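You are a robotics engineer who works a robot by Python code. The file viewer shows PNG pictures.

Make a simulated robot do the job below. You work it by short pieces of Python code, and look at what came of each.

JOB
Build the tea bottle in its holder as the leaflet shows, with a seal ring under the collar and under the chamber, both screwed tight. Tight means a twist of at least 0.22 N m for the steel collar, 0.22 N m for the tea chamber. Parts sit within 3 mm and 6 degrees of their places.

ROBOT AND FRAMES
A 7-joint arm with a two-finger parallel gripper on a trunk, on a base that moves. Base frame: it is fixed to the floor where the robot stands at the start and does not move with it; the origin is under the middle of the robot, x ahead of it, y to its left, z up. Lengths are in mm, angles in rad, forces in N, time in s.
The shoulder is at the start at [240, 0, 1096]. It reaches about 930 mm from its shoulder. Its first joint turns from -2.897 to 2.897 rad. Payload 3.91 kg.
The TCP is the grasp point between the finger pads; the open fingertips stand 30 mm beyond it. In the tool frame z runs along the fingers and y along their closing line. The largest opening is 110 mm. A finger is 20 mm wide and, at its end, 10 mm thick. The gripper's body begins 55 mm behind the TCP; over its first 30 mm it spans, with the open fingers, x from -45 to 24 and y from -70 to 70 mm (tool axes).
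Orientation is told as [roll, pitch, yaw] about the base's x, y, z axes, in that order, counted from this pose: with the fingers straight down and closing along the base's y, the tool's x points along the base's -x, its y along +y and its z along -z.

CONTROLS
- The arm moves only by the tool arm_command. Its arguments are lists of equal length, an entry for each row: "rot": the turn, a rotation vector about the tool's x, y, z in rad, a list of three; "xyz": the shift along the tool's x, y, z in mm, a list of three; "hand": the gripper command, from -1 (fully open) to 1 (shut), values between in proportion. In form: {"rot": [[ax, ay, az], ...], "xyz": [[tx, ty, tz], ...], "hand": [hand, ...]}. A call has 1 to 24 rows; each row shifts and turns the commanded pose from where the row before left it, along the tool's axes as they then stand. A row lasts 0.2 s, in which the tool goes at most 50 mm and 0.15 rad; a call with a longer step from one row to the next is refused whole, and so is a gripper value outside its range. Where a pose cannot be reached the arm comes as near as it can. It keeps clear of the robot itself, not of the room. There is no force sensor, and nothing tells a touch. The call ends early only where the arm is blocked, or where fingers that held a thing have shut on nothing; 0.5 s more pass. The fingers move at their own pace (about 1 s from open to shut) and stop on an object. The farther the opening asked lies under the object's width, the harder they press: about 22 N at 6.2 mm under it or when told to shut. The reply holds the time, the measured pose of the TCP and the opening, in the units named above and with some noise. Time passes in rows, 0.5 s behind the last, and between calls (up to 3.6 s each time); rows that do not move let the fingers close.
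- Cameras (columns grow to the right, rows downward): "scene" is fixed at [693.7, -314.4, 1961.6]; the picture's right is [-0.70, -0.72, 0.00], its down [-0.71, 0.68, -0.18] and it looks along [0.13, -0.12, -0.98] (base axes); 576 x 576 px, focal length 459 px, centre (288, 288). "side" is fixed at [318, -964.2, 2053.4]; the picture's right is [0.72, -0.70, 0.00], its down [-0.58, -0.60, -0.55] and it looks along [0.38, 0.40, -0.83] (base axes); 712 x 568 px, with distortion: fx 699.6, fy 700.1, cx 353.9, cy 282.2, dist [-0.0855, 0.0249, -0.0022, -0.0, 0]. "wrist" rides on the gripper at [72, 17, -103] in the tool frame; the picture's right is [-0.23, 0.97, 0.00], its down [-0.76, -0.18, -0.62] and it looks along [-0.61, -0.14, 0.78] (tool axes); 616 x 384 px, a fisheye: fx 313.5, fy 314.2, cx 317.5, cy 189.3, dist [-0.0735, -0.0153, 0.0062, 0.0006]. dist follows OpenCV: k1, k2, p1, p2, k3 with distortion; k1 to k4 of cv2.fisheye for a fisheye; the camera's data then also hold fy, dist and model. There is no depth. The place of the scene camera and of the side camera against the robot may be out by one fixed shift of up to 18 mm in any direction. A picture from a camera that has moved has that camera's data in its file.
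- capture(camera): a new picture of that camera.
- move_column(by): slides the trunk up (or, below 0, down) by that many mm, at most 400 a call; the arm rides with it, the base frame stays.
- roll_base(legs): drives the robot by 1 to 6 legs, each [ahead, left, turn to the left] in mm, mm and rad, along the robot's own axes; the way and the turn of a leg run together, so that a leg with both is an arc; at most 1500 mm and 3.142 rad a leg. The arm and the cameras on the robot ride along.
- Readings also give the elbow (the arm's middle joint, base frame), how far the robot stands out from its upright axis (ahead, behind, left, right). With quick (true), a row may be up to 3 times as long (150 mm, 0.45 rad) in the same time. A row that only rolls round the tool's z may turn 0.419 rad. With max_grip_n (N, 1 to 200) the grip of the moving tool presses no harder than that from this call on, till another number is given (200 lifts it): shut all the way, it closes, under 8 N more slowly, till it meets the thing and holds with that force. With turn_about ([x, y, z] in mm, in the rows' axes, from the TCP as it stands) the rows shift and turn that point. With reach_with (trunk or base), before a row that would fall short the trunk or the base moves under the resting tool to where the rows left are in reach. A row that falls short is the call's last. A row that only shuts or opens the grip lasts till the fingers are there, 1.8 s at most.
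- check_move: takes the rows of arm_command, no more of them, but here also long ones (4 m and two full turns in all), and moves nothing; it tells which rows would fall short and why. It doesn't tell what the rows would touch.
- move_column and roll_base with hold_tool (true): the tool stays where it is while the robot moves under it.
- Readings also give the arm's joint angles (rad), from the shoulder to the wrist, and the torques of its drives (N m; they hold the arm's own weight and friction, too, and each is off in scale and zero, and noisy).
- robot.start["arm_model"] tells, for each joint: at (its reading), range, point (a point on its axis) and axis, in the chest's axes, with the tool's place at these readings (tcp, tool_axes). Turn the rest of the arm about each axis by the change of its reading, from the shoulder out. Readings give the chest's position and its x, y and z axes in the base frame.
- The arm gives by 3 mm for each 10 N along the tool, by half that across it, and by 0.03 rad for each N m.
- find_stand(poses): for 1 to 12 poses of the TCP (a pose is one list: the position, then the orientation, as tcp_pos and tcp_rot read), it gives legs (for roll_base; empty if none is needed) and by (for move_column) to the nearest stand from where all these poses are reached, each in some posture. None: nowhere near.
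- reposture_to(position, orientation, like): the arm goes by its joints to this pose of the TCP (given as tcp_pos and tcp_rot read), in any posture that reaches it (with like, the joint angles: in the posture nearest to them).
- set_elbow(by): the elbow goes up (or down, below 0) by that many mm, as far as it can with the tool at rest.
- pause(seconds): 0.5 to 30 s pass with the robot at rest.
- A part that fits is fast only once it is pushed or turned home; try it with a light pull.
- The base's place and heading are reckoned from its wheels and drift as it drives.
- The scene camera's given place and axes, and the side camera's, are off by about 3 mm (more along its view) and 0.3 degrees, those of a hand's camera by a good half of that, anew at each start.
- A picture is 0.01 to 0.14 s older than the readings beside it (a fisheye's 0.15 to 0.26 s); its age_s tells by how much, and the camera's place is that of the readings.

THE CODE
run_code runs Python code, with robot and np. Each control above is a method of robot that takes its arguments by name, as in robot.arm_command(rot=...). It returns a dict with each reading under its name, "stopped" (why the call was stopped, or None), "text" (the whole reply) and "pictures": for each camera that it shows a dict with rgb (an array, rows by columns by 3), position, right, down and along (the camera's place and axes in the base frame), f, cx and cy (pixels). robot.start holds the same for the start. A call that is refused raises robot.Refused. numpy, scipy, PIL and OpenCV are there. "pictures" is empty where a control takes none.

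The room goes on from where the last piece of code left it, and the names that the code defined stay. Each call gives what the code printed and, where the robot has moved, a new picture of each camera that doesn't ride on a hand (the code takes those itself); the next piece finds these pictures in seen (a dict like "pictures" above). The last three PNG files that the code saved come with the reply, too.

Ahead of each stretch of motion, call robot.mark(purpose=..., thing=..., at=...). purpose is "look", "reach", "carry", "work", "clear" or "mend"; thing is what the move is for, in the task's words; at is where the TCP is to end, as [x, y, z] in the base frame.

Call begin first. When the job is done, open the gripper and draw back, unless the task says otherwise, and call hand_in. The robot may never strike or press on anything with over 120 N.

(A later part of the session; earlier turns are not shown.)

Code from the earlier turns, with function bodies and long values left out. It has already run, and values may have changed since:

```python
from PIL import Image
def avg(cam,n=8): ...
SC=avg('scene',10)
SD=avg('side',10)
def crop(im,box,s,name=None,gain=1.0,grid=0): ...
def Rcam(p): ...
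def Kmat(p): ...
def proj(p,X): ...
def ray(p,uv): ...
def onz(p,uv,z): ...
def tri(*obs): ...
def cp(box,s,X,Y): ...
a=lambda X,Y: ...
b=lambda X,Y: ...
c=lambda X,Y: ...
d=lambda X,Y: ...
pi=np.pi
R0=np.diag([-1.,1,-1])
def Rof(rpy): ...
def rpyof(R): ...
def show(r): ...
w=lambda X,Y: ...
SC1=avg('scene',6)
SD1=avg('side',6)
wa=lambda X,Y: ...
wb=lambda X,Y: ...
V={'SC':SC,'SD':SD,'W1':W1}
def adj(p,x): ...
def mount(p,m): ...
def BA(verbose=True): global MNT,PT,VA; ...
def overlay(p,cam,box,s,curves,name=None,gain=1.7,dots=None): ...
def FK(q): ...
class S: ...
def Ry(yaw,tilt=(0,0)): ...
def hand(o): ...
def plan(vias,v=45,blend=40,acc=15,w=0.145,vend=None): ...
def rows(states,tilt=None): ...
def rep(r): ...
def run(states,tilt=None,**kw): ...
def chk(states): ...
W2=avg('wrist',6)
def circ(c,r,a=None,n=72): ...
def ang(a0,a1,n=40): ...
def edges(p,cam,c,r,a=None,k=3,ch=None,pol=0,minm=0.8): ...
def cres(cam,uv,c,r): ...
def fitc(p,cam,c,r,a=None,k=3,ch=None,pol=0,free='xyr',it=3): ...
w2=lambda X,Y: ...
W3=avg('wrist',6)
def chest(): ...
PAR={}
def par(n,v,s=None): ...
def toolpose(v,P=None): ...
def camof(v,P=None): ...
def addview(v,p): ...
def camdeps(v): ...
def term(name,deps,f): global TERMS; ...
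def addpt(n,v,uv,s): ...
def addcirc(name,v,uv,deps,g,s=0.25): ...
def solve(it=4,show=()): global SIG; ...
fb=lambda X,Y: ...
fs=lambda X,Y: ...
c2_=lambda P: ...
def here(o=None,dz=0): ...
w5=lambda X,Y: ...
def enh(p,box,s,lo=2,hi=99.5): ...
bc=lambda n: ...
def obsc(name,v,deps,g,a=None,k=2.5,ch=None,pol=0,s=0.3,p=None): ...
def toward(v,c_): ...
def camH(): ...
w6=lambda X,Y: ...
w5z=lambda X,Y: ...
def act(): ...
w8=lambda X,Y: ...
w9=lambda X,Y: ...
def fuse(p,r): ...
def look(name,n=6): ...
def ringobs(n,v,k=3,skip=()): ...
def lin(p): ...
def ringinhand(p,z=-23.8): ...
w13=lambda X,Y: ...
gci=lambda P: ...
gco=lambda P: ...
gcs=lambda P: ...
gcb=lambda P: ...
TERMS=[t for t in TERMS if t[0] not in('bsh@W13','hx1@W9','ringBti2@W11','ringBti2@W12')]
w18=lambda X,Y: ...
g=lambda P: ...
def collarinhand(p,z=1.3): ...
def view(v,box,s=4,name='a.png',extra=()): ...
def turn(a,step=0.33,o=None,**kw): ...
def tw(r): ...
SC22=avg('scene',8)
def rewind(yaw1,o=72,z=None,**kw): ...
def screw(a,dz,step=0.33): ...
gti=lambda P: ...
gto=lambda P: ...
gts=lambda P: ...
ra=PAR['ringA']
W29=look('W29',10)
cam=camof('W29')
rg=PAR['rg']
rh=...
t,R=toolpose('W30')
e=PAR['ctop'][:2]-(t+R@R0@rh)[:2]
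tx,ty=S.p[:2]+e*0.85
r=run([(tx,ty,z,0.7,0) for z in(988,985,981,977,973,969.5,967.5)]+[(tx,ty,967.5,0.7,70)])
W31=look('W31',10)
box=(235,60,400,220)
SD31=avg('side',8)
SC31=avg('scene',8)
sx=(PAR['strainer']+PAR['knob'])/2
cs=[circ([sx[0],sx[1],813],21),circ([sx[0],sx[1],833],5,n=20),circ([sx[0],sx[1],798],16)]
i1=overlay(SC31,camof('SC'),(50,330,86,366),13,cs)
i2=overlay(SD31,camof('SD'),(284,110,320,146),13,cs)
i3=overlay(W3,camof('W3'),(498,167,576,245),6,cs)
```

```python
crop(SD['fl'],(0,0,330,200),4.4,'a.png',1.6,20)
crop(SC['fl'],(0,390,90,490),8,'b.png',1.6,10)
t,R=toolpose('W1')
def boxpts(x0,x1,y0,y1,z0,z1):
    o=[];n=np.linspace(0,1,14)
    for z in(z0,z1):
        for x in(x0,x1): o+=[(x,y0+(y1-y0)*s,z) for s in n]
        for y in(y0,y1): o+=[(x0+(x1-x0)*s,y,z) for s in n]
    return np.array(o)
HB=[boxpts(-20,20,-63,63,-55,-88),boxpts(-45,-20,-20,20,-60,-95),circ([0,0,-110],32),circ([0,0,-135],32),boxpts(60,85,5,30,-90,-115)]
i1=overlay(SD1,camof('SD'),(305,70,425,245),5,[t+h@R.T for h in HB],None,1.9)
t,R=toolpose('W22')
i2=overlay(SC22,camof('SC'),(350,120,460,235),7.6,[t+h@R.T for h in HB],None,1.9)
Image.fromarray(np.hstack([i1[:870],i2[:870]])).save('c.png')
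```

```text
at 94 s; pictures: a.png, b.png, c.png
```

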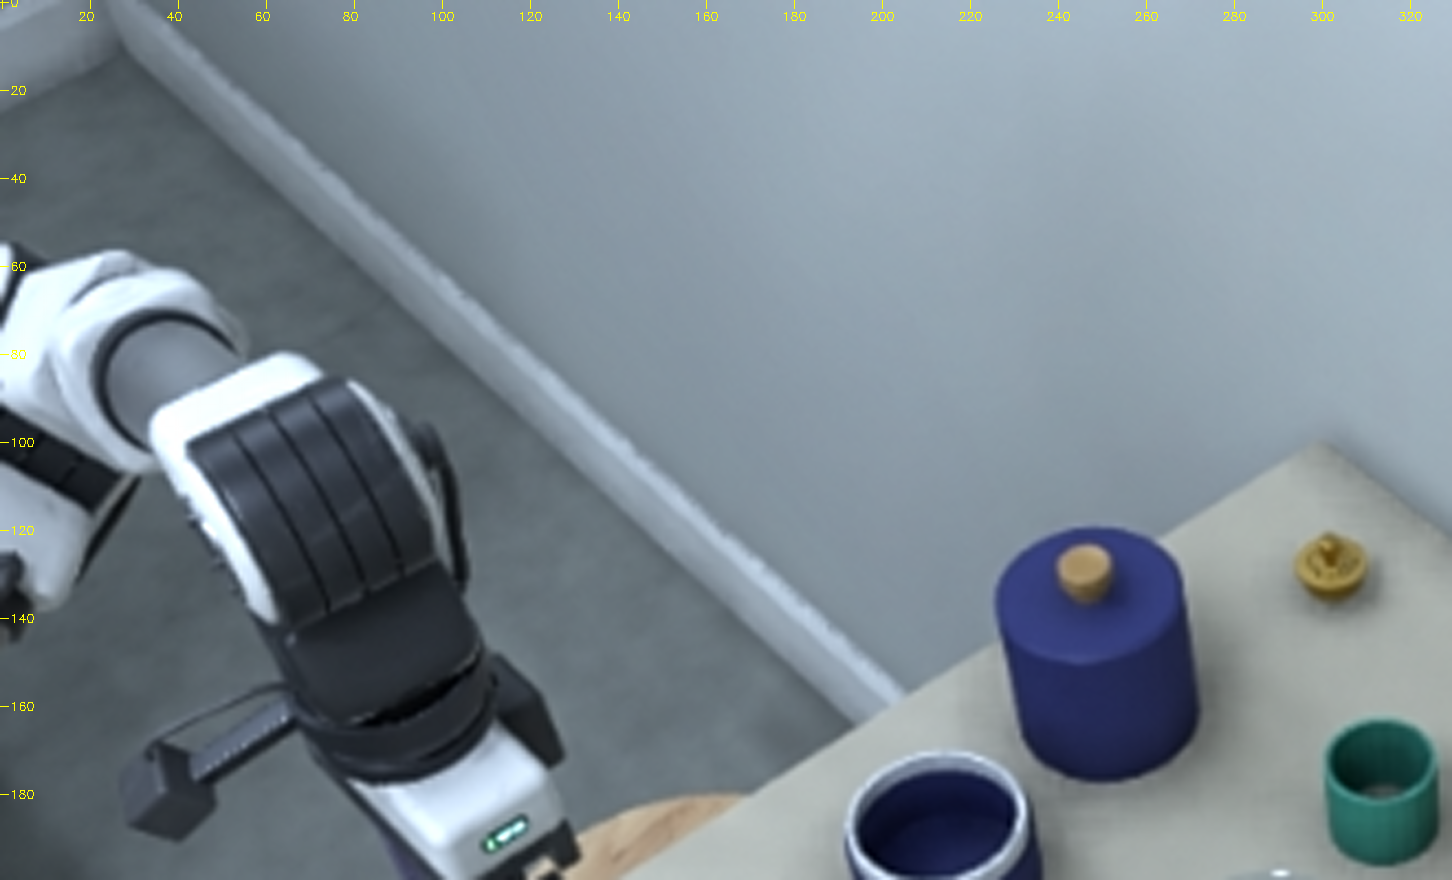

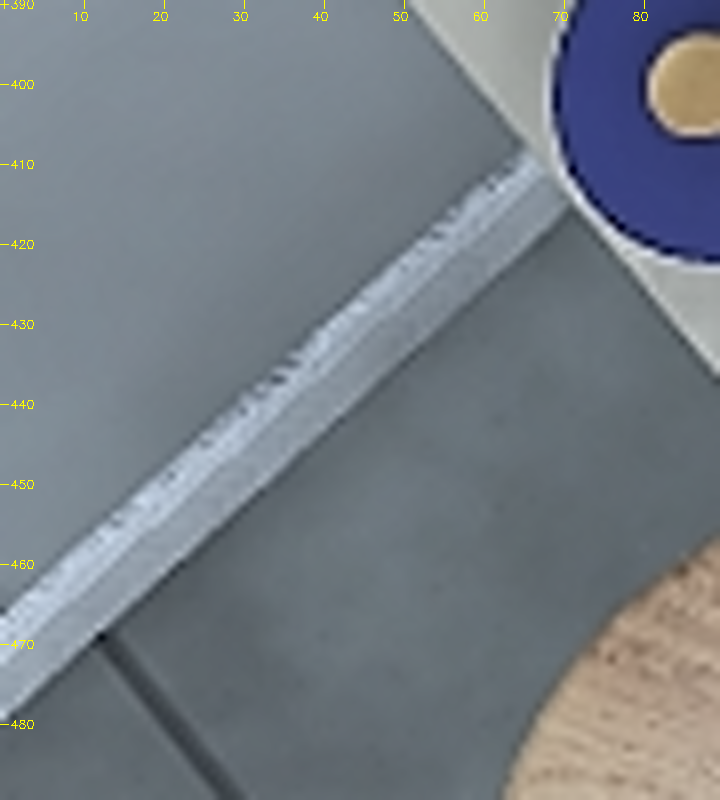

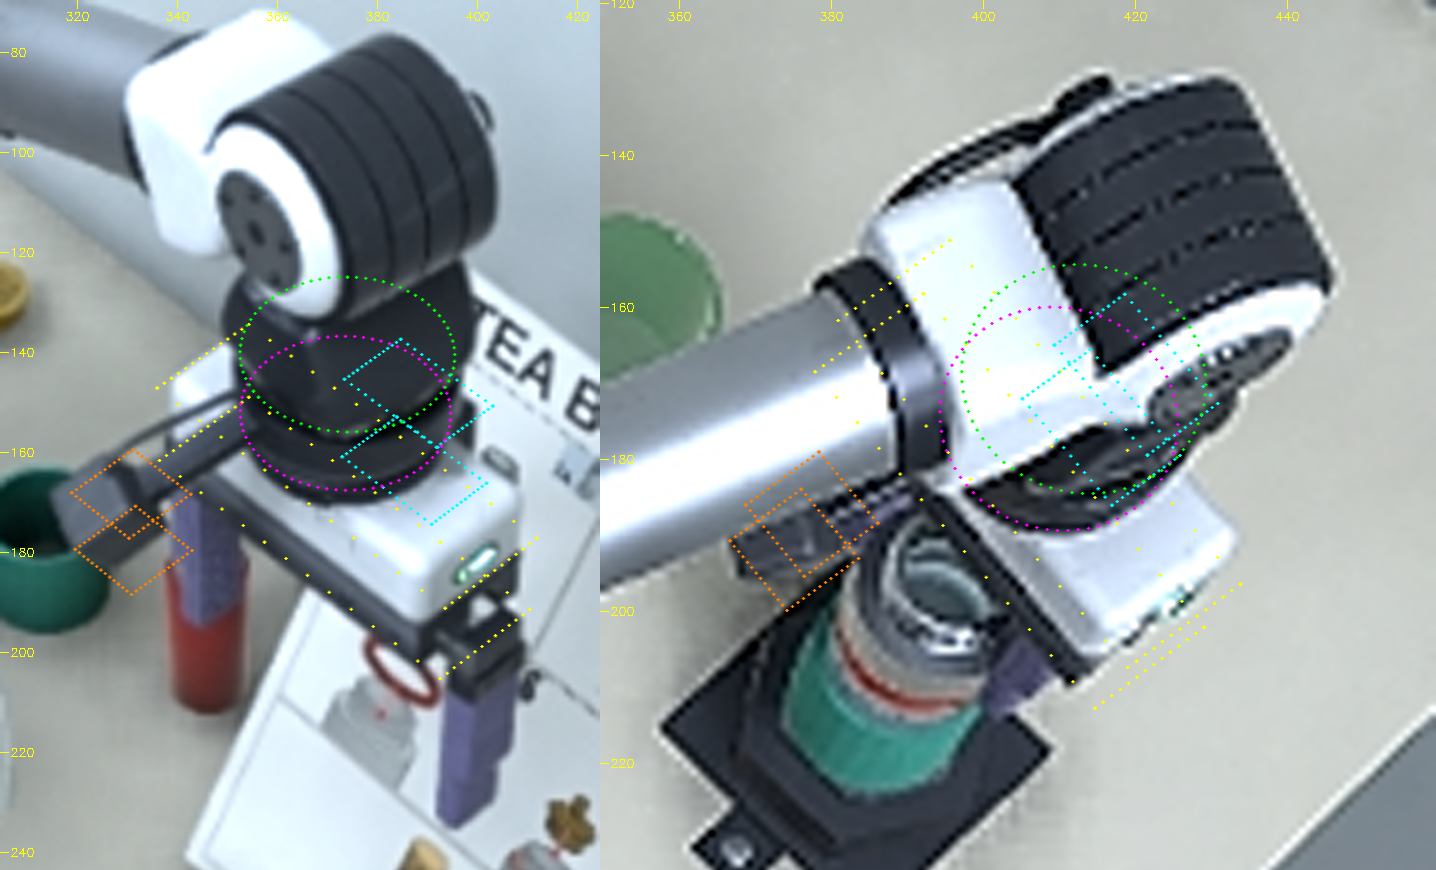

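```python
cS,cD=camof('SC'),camof('SD')
f1=lambda X,Y:cp((0,0),4.4,X,Y);f2=lambda X,Y:cp((0,390),8,X,Y)
print('skirting foot',onz(cD,[f1(127,52),f1(857,723)],0),onz(cS,[f2(0,720),f2(568,208)],0))
for h in(60,80): print('wall at skirting top',h,onz(cD,[f1(150,10),f1(905,692)],h).round(0),onz(cS,[f2(0,612),f2(524,148)],h).round(0))
print('table',onz(cS,[(23,353),(379,46)],798),PAR['leaf tl'],PAR['leaf bl'],PAR['redtop'])
st=plan([(794.4,-775.8,1022,0.7,66),(880,-330,1030,0.6,45),(1075,-10,1000,0.55,36),(1099.5,29.5,965,0.55,36),(1099.5,29.5,905,0.55,36)],blend=[26,120,40,25],v=49)
chk(st);print(st.round(1))
```

```text
skirting foot [[1200.3197985  2227.20386633    0.        ]
 [1181.38496316  839.41526908    0.        ]] [[1181.40420781  810.38809299   -0.        ]
 [1175.05682899  447.38132706    0.        ]]
wall at skirting top 60 [[1230. 2183.   60.]
 [1209.  786.   60.]] [[1206.  745.   60.]
 [1198.  421.   60.]]
wall at skirting top 80 [[1220. 2152.   80.]
 [1200.  769.   80.]] [[1200.  733.   80.]
 [1192.  413.   80.]]
table [[ 1175.15235546   122.23468262   798.        ]
 [ 1149.96276332 -1133.32285493   798.        ]] [1087.71617588 -287.45616077 1063.21407505] [ 938.1717629  -283.70235664  803.78235282] [1014.28946845 -217.71379614  889.59244057]
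23 rows: every row is in reach
[[ 794.4 -775.8  982.3    0.7   68.9]
 [ 795.  -772.5 1011.3    0.7   66.6]
 [ 802.7 -732.8 1022.8    0.7   64. ]
 [ 811.8 -685.4 1023.6    0.7   61.7]
 [ 820.9 -638.  1024.5    0.7   59.5]
 [ 830.  -590.5 1025.3    0.7   57.3]
 [ 839.1 -543.1 1026.2    0.6   55. ]
 [ 848.2 -495.7 1027.     0.6   52.8]
 [ 857.3 -448.3 1027.9    0.6   50.6]
 [ 868.  -401.2 1028.3    0.6   48.4]
 [ 882.2 -355.1 1027.7    0.6   46.5]
 [ 899.7 -310.1 1026.1    0.6   44.8]
 [ 920.4 -266.6 1023.6    0.6   43.3]
 [ 944.2 -224.7 1020.1    0.6   42. ]
 [ 969.2 -183.6 1016.3    0.6   40.9]
 [ 994.3 -142.5 1012.4    0.6   39.7]
 [1019.3 -101.4 1008.6    0.6   38.6]
 [1044.4  -60.3 1004.7    0.6   37.4]
 [1069.3  -19.5  998.5    0.6   36.4]
 [1091.5   16.5  976.1    0.6   36. ]
 [1099.5   29.5  940.5    0.6   36. ]
 [1099.5   29.5  915.3    0.6   36. ]
 [1099.5   29.5  905.     0.6   36. ]]
at 94 s; pictures: scene, side
```

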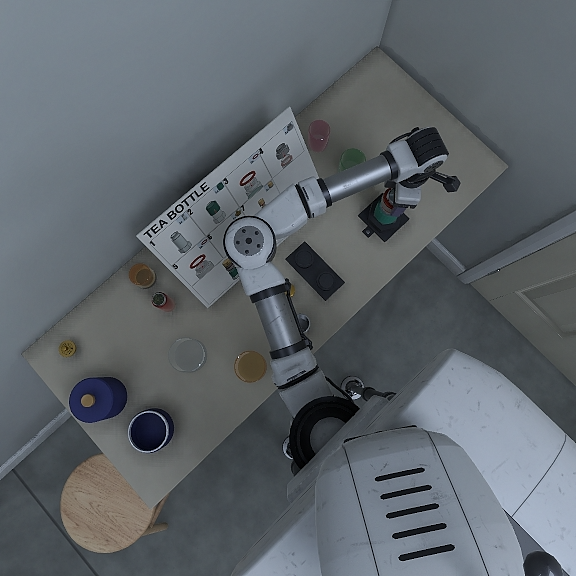

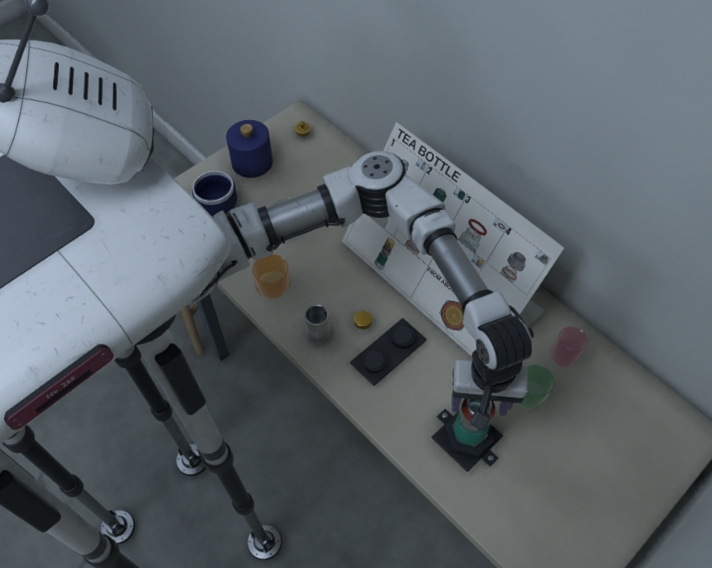

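```python
robot.mark(purpose='reach',thing='strainer',at=[1099,30,853])
r=run(st)
W32=look('W32',12)
crop(W32['fl'],(0,0,616,300),2.4,'c.png',1.9,50)
box=(270,55,370,155)
cs=[circ([sx[0],sx[1],818],21),circ([sx[0],sx[1],837],5,n=20),circ([sx[0],sx[1],798],16)]
i1=overlay(enh(W32,box,6),camof('W32'),box,7,[],None,1);i2=overlay(enh(W32,box,6),camof('W32'),box,7,cs,None,1)
Image.fromarray(np.hstack([i1,i2])).save('a.png')
```

```text
t 99.0 stop None cmd [1099.5   29.5  905. ] 0.55 | err [ 0.5 -0.8 -1.7] [-0.003 -0.002 -0.005] | grip 36.6
   q [-1.162, 1.597, 1.567, 1.237, 1.543, 1.581, 2.52] tau [-0.14, 22.46, -7.36, 2.28, 0.01, -0.24, -0.17] elbow [736.4, 21.2, 1107.7] trunk [-611.0, 71.0] cmd-FK [ 462.2 -293.9 1095.3] FKrot [-0.0043 -0.0016 -0.0036]
W32 tcp [1100.06   28.81  905.08]
at 99 s; pictures: scene, side, c.png, a.png
```

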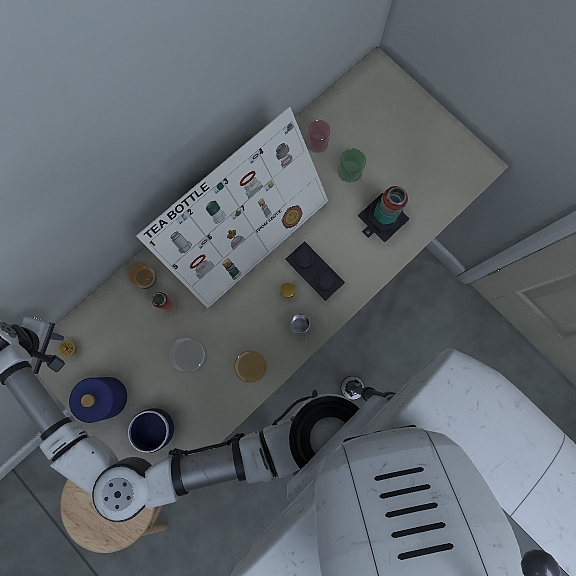

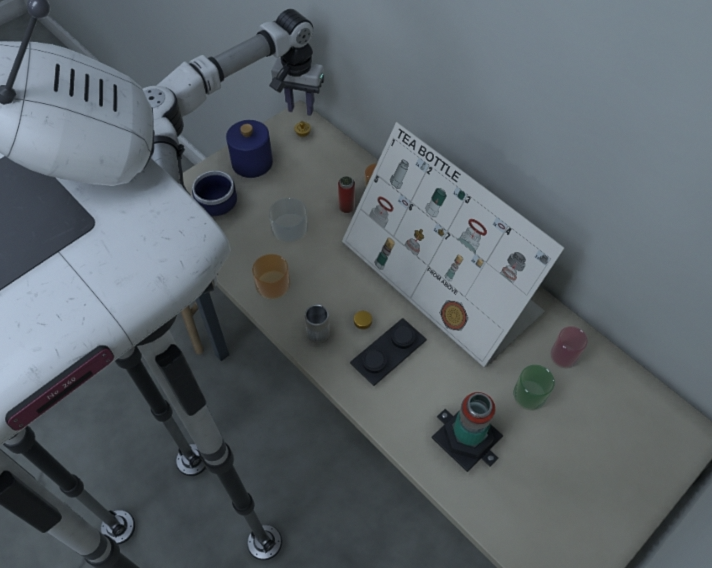

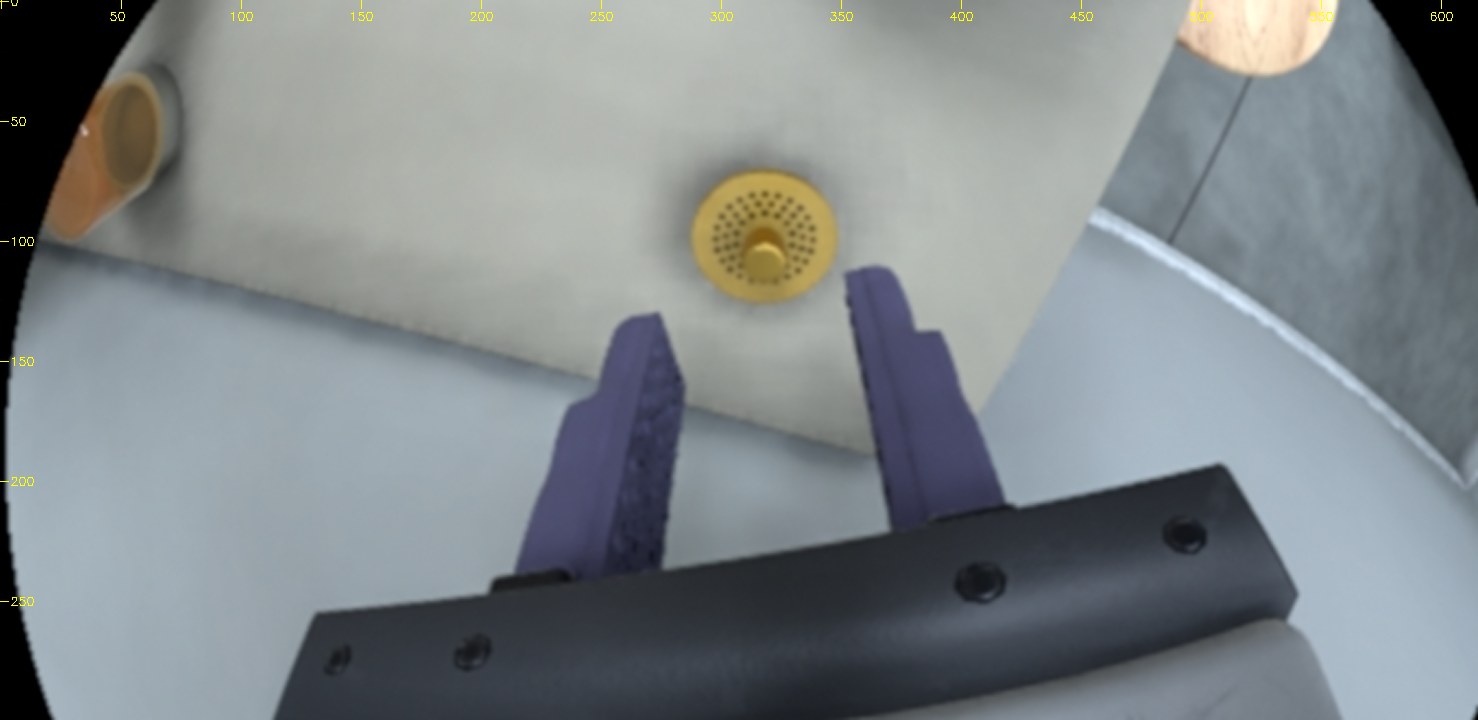

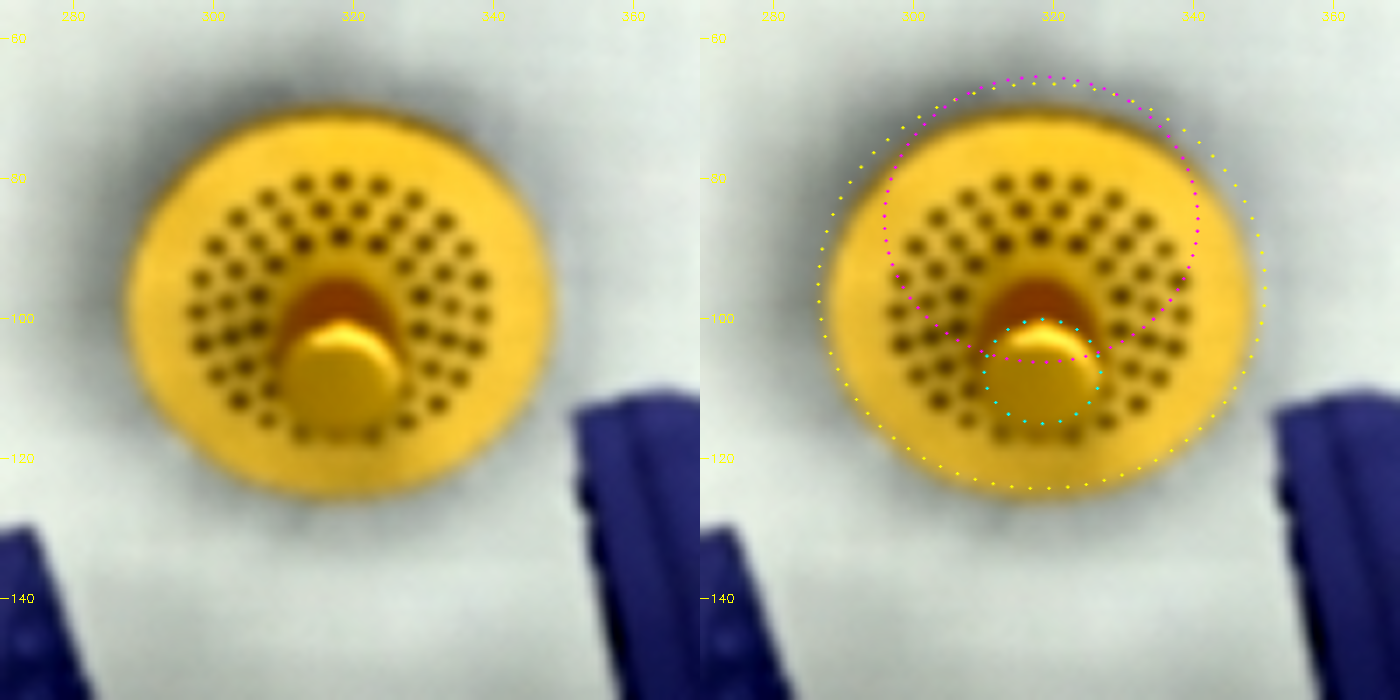

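```python
w32=lambda X,Y:cp((270,55),7,X,Y)
TERMS=[t for t in TERMS if t[0] not in('strainer@W3','strainer@SC','strainer@SD','strainer@W1','knob@SC')]
par('st',[20,5.5,20,3,16.5,19],[2,2,4,1,1,4]) # flange r, knob r, knob height, flange thickness, plug r, flange top over its bottom
ds=['strainer','st']
gsf=lambda P:(P['strainer'],P['st'][0]);gsk=lambda P:(P['strainer']+[0,0,P['st'][2]],P['st'][1]);gsb=lambda P:(P['strainer']-[0,0,P['st'][3]],P['st'][0]);gsp=lambda P:(P['strainer']-[0,0,P['st'][5]],P['st'][4])
term('knobax',['knob','strainer','st'],lambda P:(P['knob']-gsk(P)[0])/0.1)
addpt('knob','W32',w32(338,380),0.7);addpt('strainer','W32',w32(340,312),0.5)
addpt('strainer','SC',cp((50,330),13,221,246),0.4);addpt('strainer','SD',cp((284,110),13,708-468,227),0.4)
solve(2,['strainer','st'])
Y=[1,1,-2]
for k in(2.5,1.5):
    t_=toward('W32',PAR['strainer']);obsc('sf','W32',ds,gsf,ang(t_+90,t_+270),k,Y,-1);obsc('sb','W32',ds,gsb,ang(t_-70,t_+70),k,Y,-1,0.5)
    t_=toward('W3',PAR['strainer']);obsc('sf','W3',ds,gsf,ang(t_-150,t_-85),k,Y,-1,0.4);obsc('sp','W3',ds,gsp,ang(t_-60,t_+40),k+2,Y,-1,0.5)
    solve(2,['strainer','st'])
cs=[circ(*g(PAR),n=36) for g in(gsf,gsk,gsb,gsp)]
i2=overlay(W32,camof('W32'),(270,55,370,155),7,cs);i3=overlay(W3,camof('W3'),(498,167,568,237),10,cs)
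Image.fromarray(np.hstack([i2,i3])).save('a.png')
par('cham',[1103,-221,858]);par('cm',[26,60,14])
cs=[circ(PAR['cham'],26),circ(PAR['cham']-[0,0,60],26),circ(PAR['cham']-[0,0,46],26)]
i1=overlay(W32,camof('W32'),(5,15,95,105),5.4,cs);i2=overlay(W2,camof('W2'),(195,155,285,245),5.4,cs);i3=overlay(SC,camof('SC'),(123,257,159,293),13.5,cs)
Image.fromarray(np.hstack([i1,i2,i3])).save('b.png')
```

```text
chi2 241.2 worst [('bsh@W5', 11.0), ('bsh@W6', 10.7), ('prior eW6', 8.7), ('slo@W3', 8.6), ('sli@W3', 7.3), ('prior eW3', 6.9)]
   strainer [1102.1    30.49  816.95] +- [0.75 0.53 1.74]
   st [20.      5.5    15.7572  3.     16.5    19.    ] +- [2.     2.     1.0966 1.     1.     3.9997]
  sf W32 40 res -0.18 0.15
  sb W32 40 res 0.36 0.22
  sf W3 40 res 0.37 0.12
  sp W3 37 res 4.04 0.22
chi2 244.4 worst [('bsh@W5', 11.0), ('bsh@W6', 10.7), ('prior eW6', 8.8), ('slo@W3', 8.7), ('sli@W3', 7.4), ('prior eW3', 6.8)]
   strainer [1102.47   30.53  816.31] +- [0.52 0.41 0.94]
   st [20.1024  5.5    15.9503  2.303  16.1115 14.5394] +- [0.1361 2.     0.702  0.7872 0.8707 0.8429]
  sf W32 40 res -0.03 0.12
  sb W32 40 res 0.07 0.12
  sf W3 40 res 0.01 0.08
  sp W3 40 res 0.14 0.28
chi2 245.8 worst [('bsh@W5', 11.0), ('bsh@W6', 10.7), ('prior eW6', 8.8), ('slo@W3', 8.7), ('sli@W3', 7.4), ('prior eW3', 6.9)]
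   strainer [1102.48   30.55  816.28] +- [0.52 0.41 0.94]
   st [20.1075  5.5    15.9693  2.3034 15.7845 14.6918] +- [0.1354 2.     0.7004 0.7865 0.7705 0.7868]
at 99 s; pictures: a.png, b.png
```

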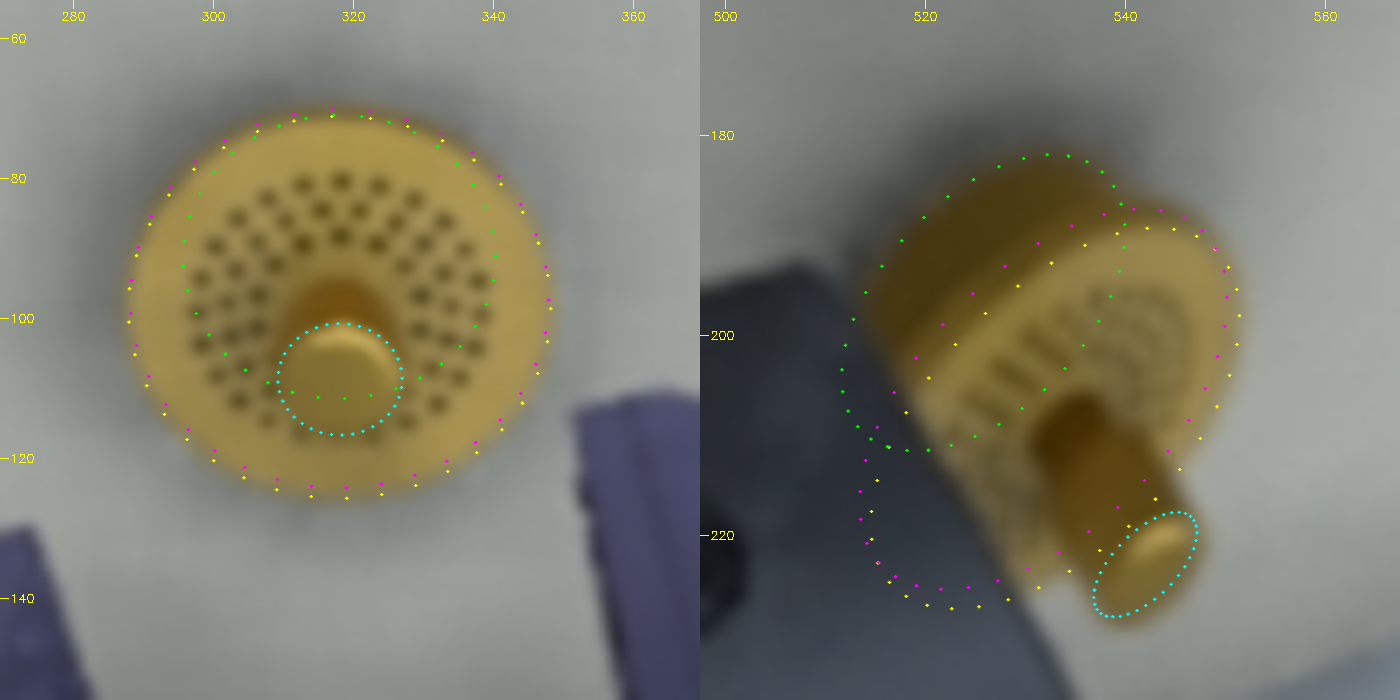

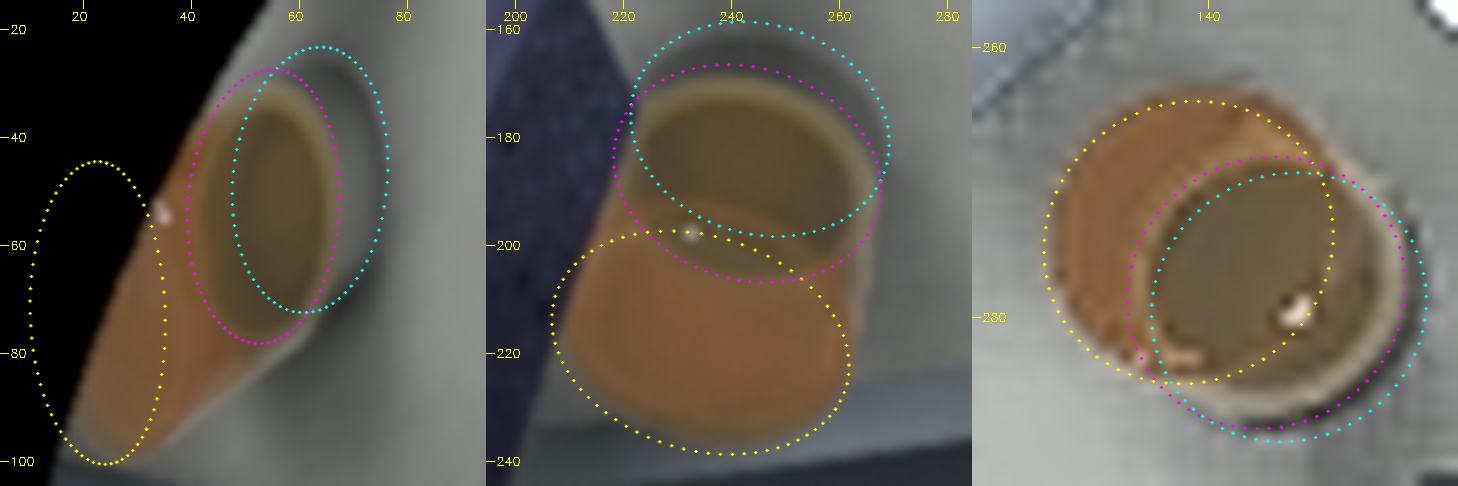

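```python
r=run(plan([(1102.3,30.7,848.5,0.55,30)],v=25,acc=12))
W33=look('W33',10)
box=(255,80,385,200)
cs=[circ(*g(PAR),n=36) for g in(gsf,gsk,gsb,gsp)]
overlay(enh(W33,box,6),camof('W33'),box,7,cs,'a.png',1)
t_=toward('W33',PAR['strainer']);fitc(W33,camof('W33'),*gsf(PAR),a=ang(t_+130,t_+240),ch=Y,pol=-1,free='xy');
```

```text
t 100.2 stop None cmd [1102.3   30.7  848.5] 0.55 | err [ 0.  -1.3  1.3] [-0.004  0.    -0.004] | grip 29.7
   q [-1.15, 1.525, 1.621, 1.215, 1.592, 1.506, 2.529] tau [-0.3, 21.91, -6.9, 2.45, 0.01, -0.22, -0.18] elbow [741.8, 17.9, 1077.1] trunk [-611.0, 71.0] cmd-FK [ 462.2 -293.3 1095.4] FKrot [-0.0043 -0.0015 -0.0041]
W33 tcp [1102.68   29.33  849.8 ]
  fit [1103.32   30.71  816.28   20.11] n 37 rms 0.25
at 100 s; pictures: scene, side, a.png
```

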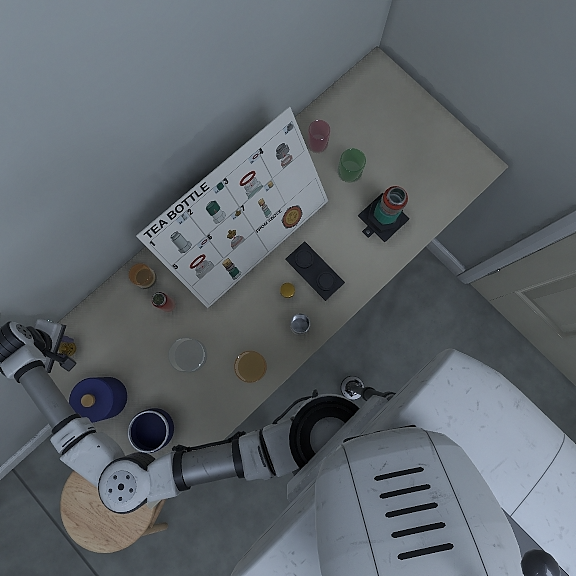

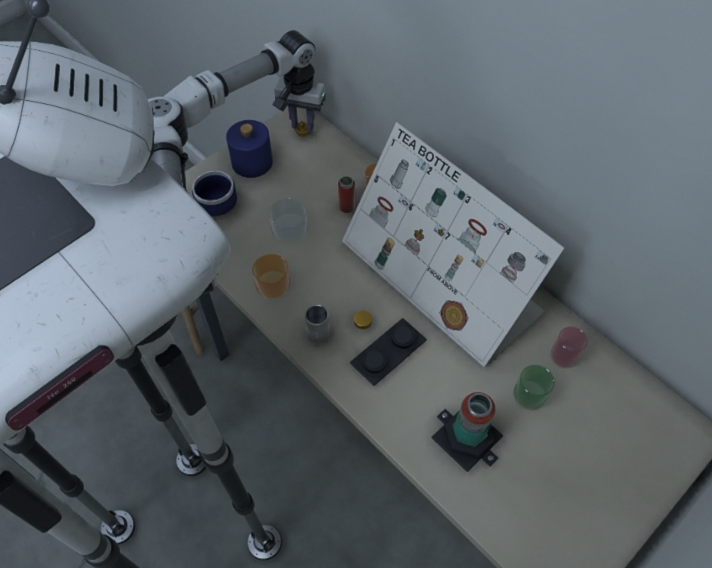

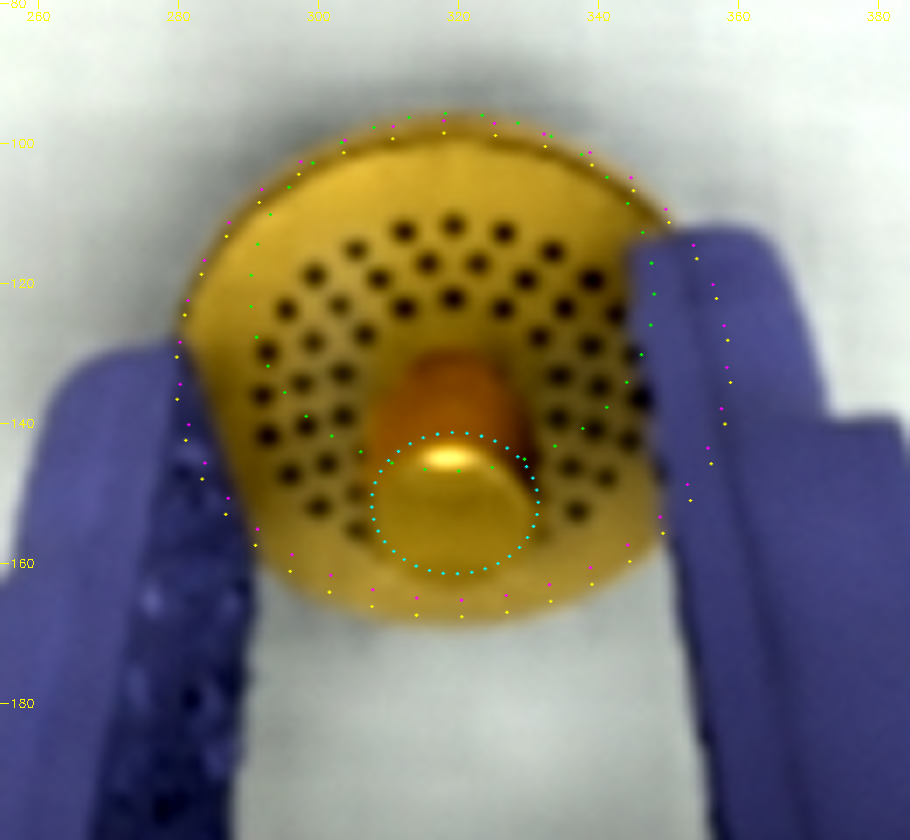

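```python
r=run([here(0)])
st=plan([(1102.3,30.7,935,0.55,0),(1040,-60,1010,0.7,0),(880,-330,1040,1.5,0),(793.9,-775.0,1045,2.7,0),(793.9,-775.0,1013,2.7,0)],blend=[40,60,120,22],v=49.5,acc=17)
if 8<r['grip_width']<14 and 'every row' in chk(st):
    robot.mark(purpose='carry',thing='strainer',at=[794,-775,991])
    r=run(st)
    W34=look('W34',14)
    box=(245,35,390,180)
    cs=[circ(*g(PAR)) for g in(gti,gto,gts)]+[[PAR['screw'],PAR['screw2']]]
    i1=overlay(enh(W34,box,6),camof('W34'),box,5,[],None,1);i2=overlay(enh(W34,box,6),camof('W34'),box,5,cs,None,1)
    Image.fromarray(np.hstack([i1,i2])).save('a.png')
```

```text
t 101.0 stop None cmd [1102.3   30.7  848.5] 0.55 | err [ 0.2 -1.4  1.3] [-0.004  0.    -0.004] | grip 10.5
   q [-1.15, 1.527, 1.621, 1.216, 1.592, 1.508, 2.529] tau [0.62, 22.78, -7.17, 2.21, -0.08, -0.15, -0.14] elbow [741.8, 17.9, 1077.1] trunk [-611.0, 71.0] cmd-FK [ 462.4 -293.4 1094.3] FKrot [-0.0024 -0.0003 -0.0051]
23 rows: every row is in reach
t 106.0 stop None cmd [ 793.9 -775.  1013. ] 2.7 | err [-1.  -0.7  1. ] [ 0.003 -0.    -0.001] | grip 10.5
   q [0.286, 1.89, 1.562, 1.621, 1.25, 1.564, -1.464] tau [0.19, 18.62, -7.55, 0.34, -0.01, -0.23, -0.11] elbow [880.0, -424.6, 1209.8] trunk [-611.0, 71.0] cmd-FK [ 463.4 -294.1 1096.4] FKrot [ 0.0011  0.0012 -0.0015]
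W34 tcp [ 793.26 -775.63 1013.92]
at 106 s; pictures: scene, side, a.png
```

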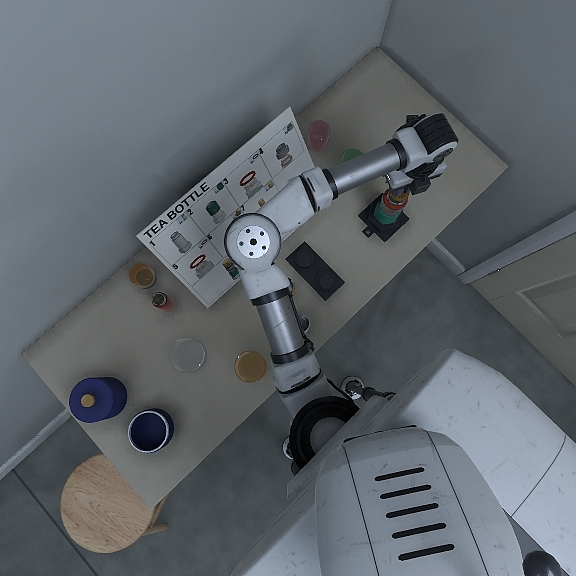

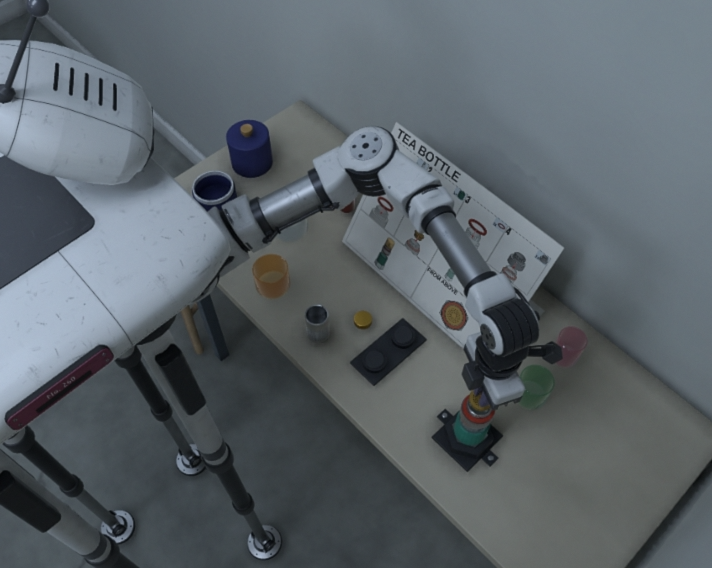

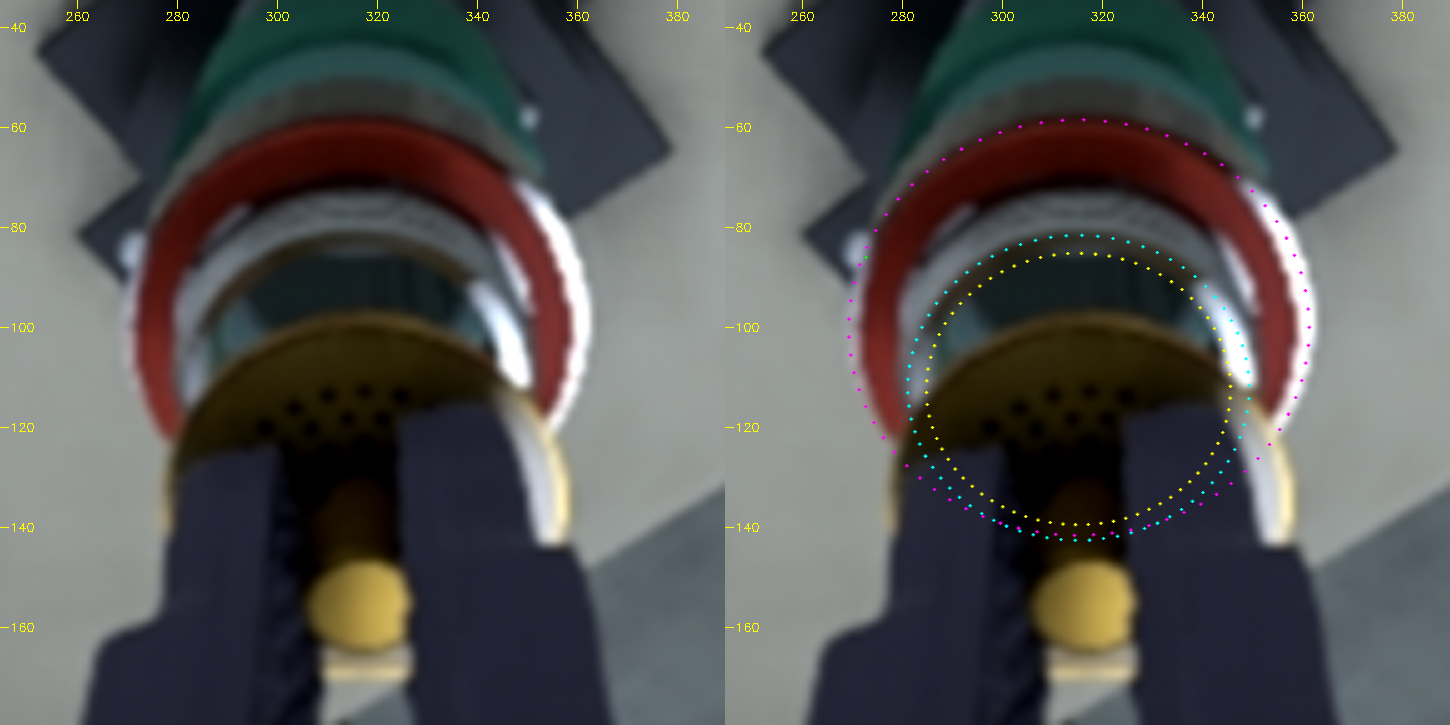

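```python
x1,_=fitc(W34,camH(),[1.8,0,-35.8],20.1,a=np.r_[ang(125,225,30)],ch=[1,0,-1],pol=-1,free='xy',k=2)
x2,_=fitc(W33,camH(),[1.3,0.8,-35.8],20.1,a=np.r_[ang(125,225,30)],ch=[1,0,-1],pol=-1,free='xy',k=2)
sh_=np.array([1.6,0,-45]);t,R=toolpose('W34');e=PAR['ctop'][:2]-(t+R@R0@sh_)[:2];print(e)
tx,ty=S.p[:2]+e*0.85
r=run([(tx,ty,z,2.7,0) for z in(1010,1007,1003.5,999,995,991.5,989,988)])
W35=look('W35',12)
box=(240,45,395,195)
cs=[circ(*g(PAR)) for g in(gto,gts)]+[[PAR['screw'],PAR['screw2']]]
i1=overlay(enh(W35,box,6),camof('W35'),box,4.8,[],None,1);i2=overlay(enh(W35,box,6),camof('W35'),box,4.8,cs,None,1)
Image.fromarray(np.hstack([i1,i2])).save('a.png')
```

```text
fit [  0.37   0.29 -35.8   20.1 ] n 30 rms 0.34
  fit [  0.37   1.42 -35.8   20.1 ] n 30 rms 0.44
[ 2.0204849  -0.13029519]
t 107.7 stop None cmd [ 795.6 -775.1  988. ] 2.7 | err [-1.8  0.8  3.6] [ 0.    -0.001 -0.003] | grip 10.5
   q [0.284, 1.862, 1.593, 1.635, 1.279, 1.531, -1.468] tau [1.68, 15.7, -5.31, 1.03, -0.07, -0.32, -0.14] elbow [883.8, -426.4, 1203.8] trunk [-611.0, 71.0] cmd-FK [ 462.6 -293.9 1094.6] FKrot [ 0.0007  0.0022 -0.0002]
W35 tcp [ 794.6  -775.55  990.94]
at 108 s; pictures: scene, side, a.png
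```

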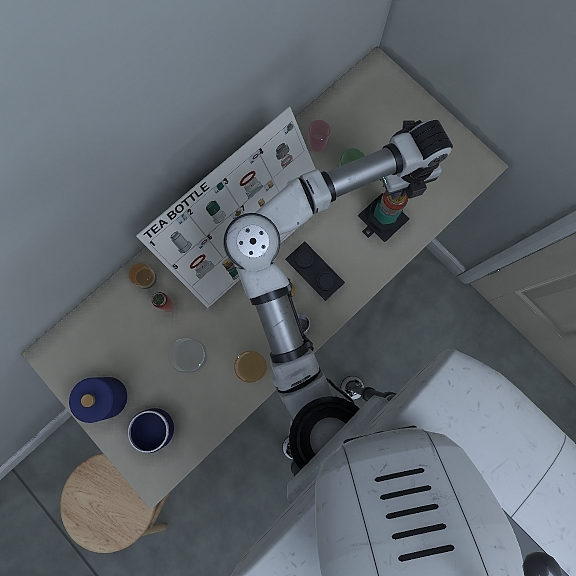

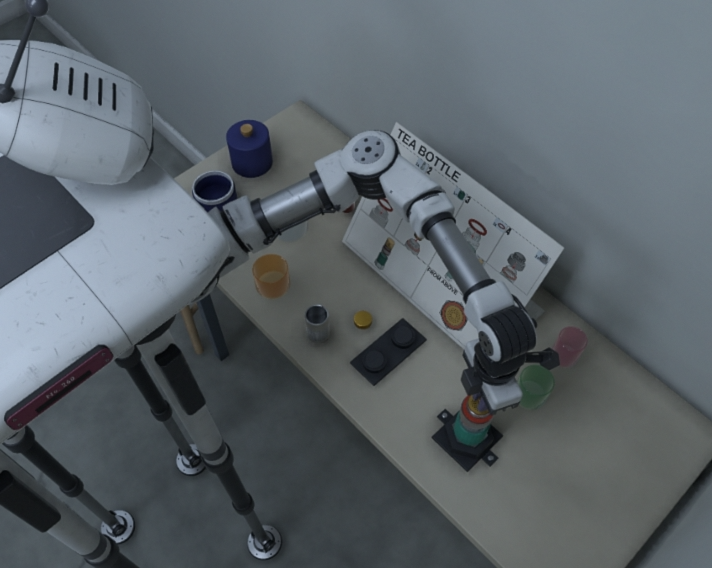

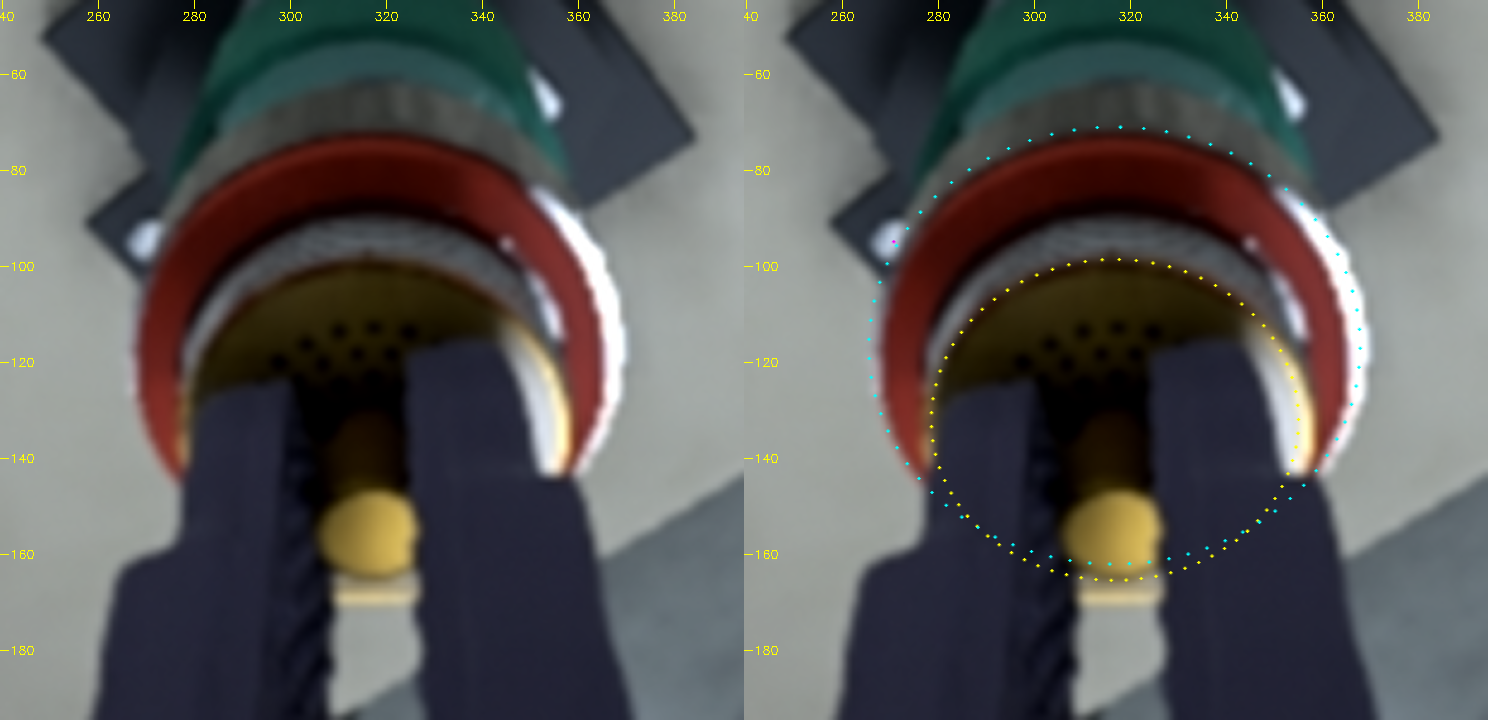

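```python
def wristmodel(v,r_=34,hl=34):
    q=V[v]['q'];t,R=toolpose(v);_,_,pj=FK(q);wc=t+R@[0,0,-205];f=pj[5]-pj[4];f/=np.linalg.norm(f);ax=np.cross([0,0,1],f);ax/=np.linalg.norm(ax);u=np.cross(f,ax)
    a=np.linspace(0,2*pi,48)[:,None]
    return [wc+s*hl*ax+r_*(np.cos(a)*f+np.sin(a)*u) for s in(-1,1)]+[circ(t+[0,0,150],40)]
i1=overlay(SD1,camof('SD'),(305,60,425,200),6,wristmodel('W1'),None,1.9)
i2=overlay(SC22,camof('SC'),(360,115,465,220),8,wristmodel('W22'),None,1.9)
Image.fromarray(np.hstack([i1,i2])).save('c.png')
cs=[[PAR['leaf tl']],[PAR['leaf bl']],np.linspace(PAR['leaf bl'],PAR['leaf tl'],30)]
i1=overlay(W2,camof('W2'),(20,40,200,384),2.5,cs,None,1.9,2);i2=overlay(SC1,camof('SC'),(120,180,320,320),4,cs+wristmodel('W1'),None,1.6,1)
Image.fromarray(i1).save('a.png');Image.fromarray(i2).save('b.png')
print(PAR['leaf tl'],SIG['leaf tl'])
```

```text
[1087.9528935  -287.65077956 1063.13715255] [1.57997831 1.24655775 2.13161789]
at 108 s; pictures: c.png, a.png, b.png
```

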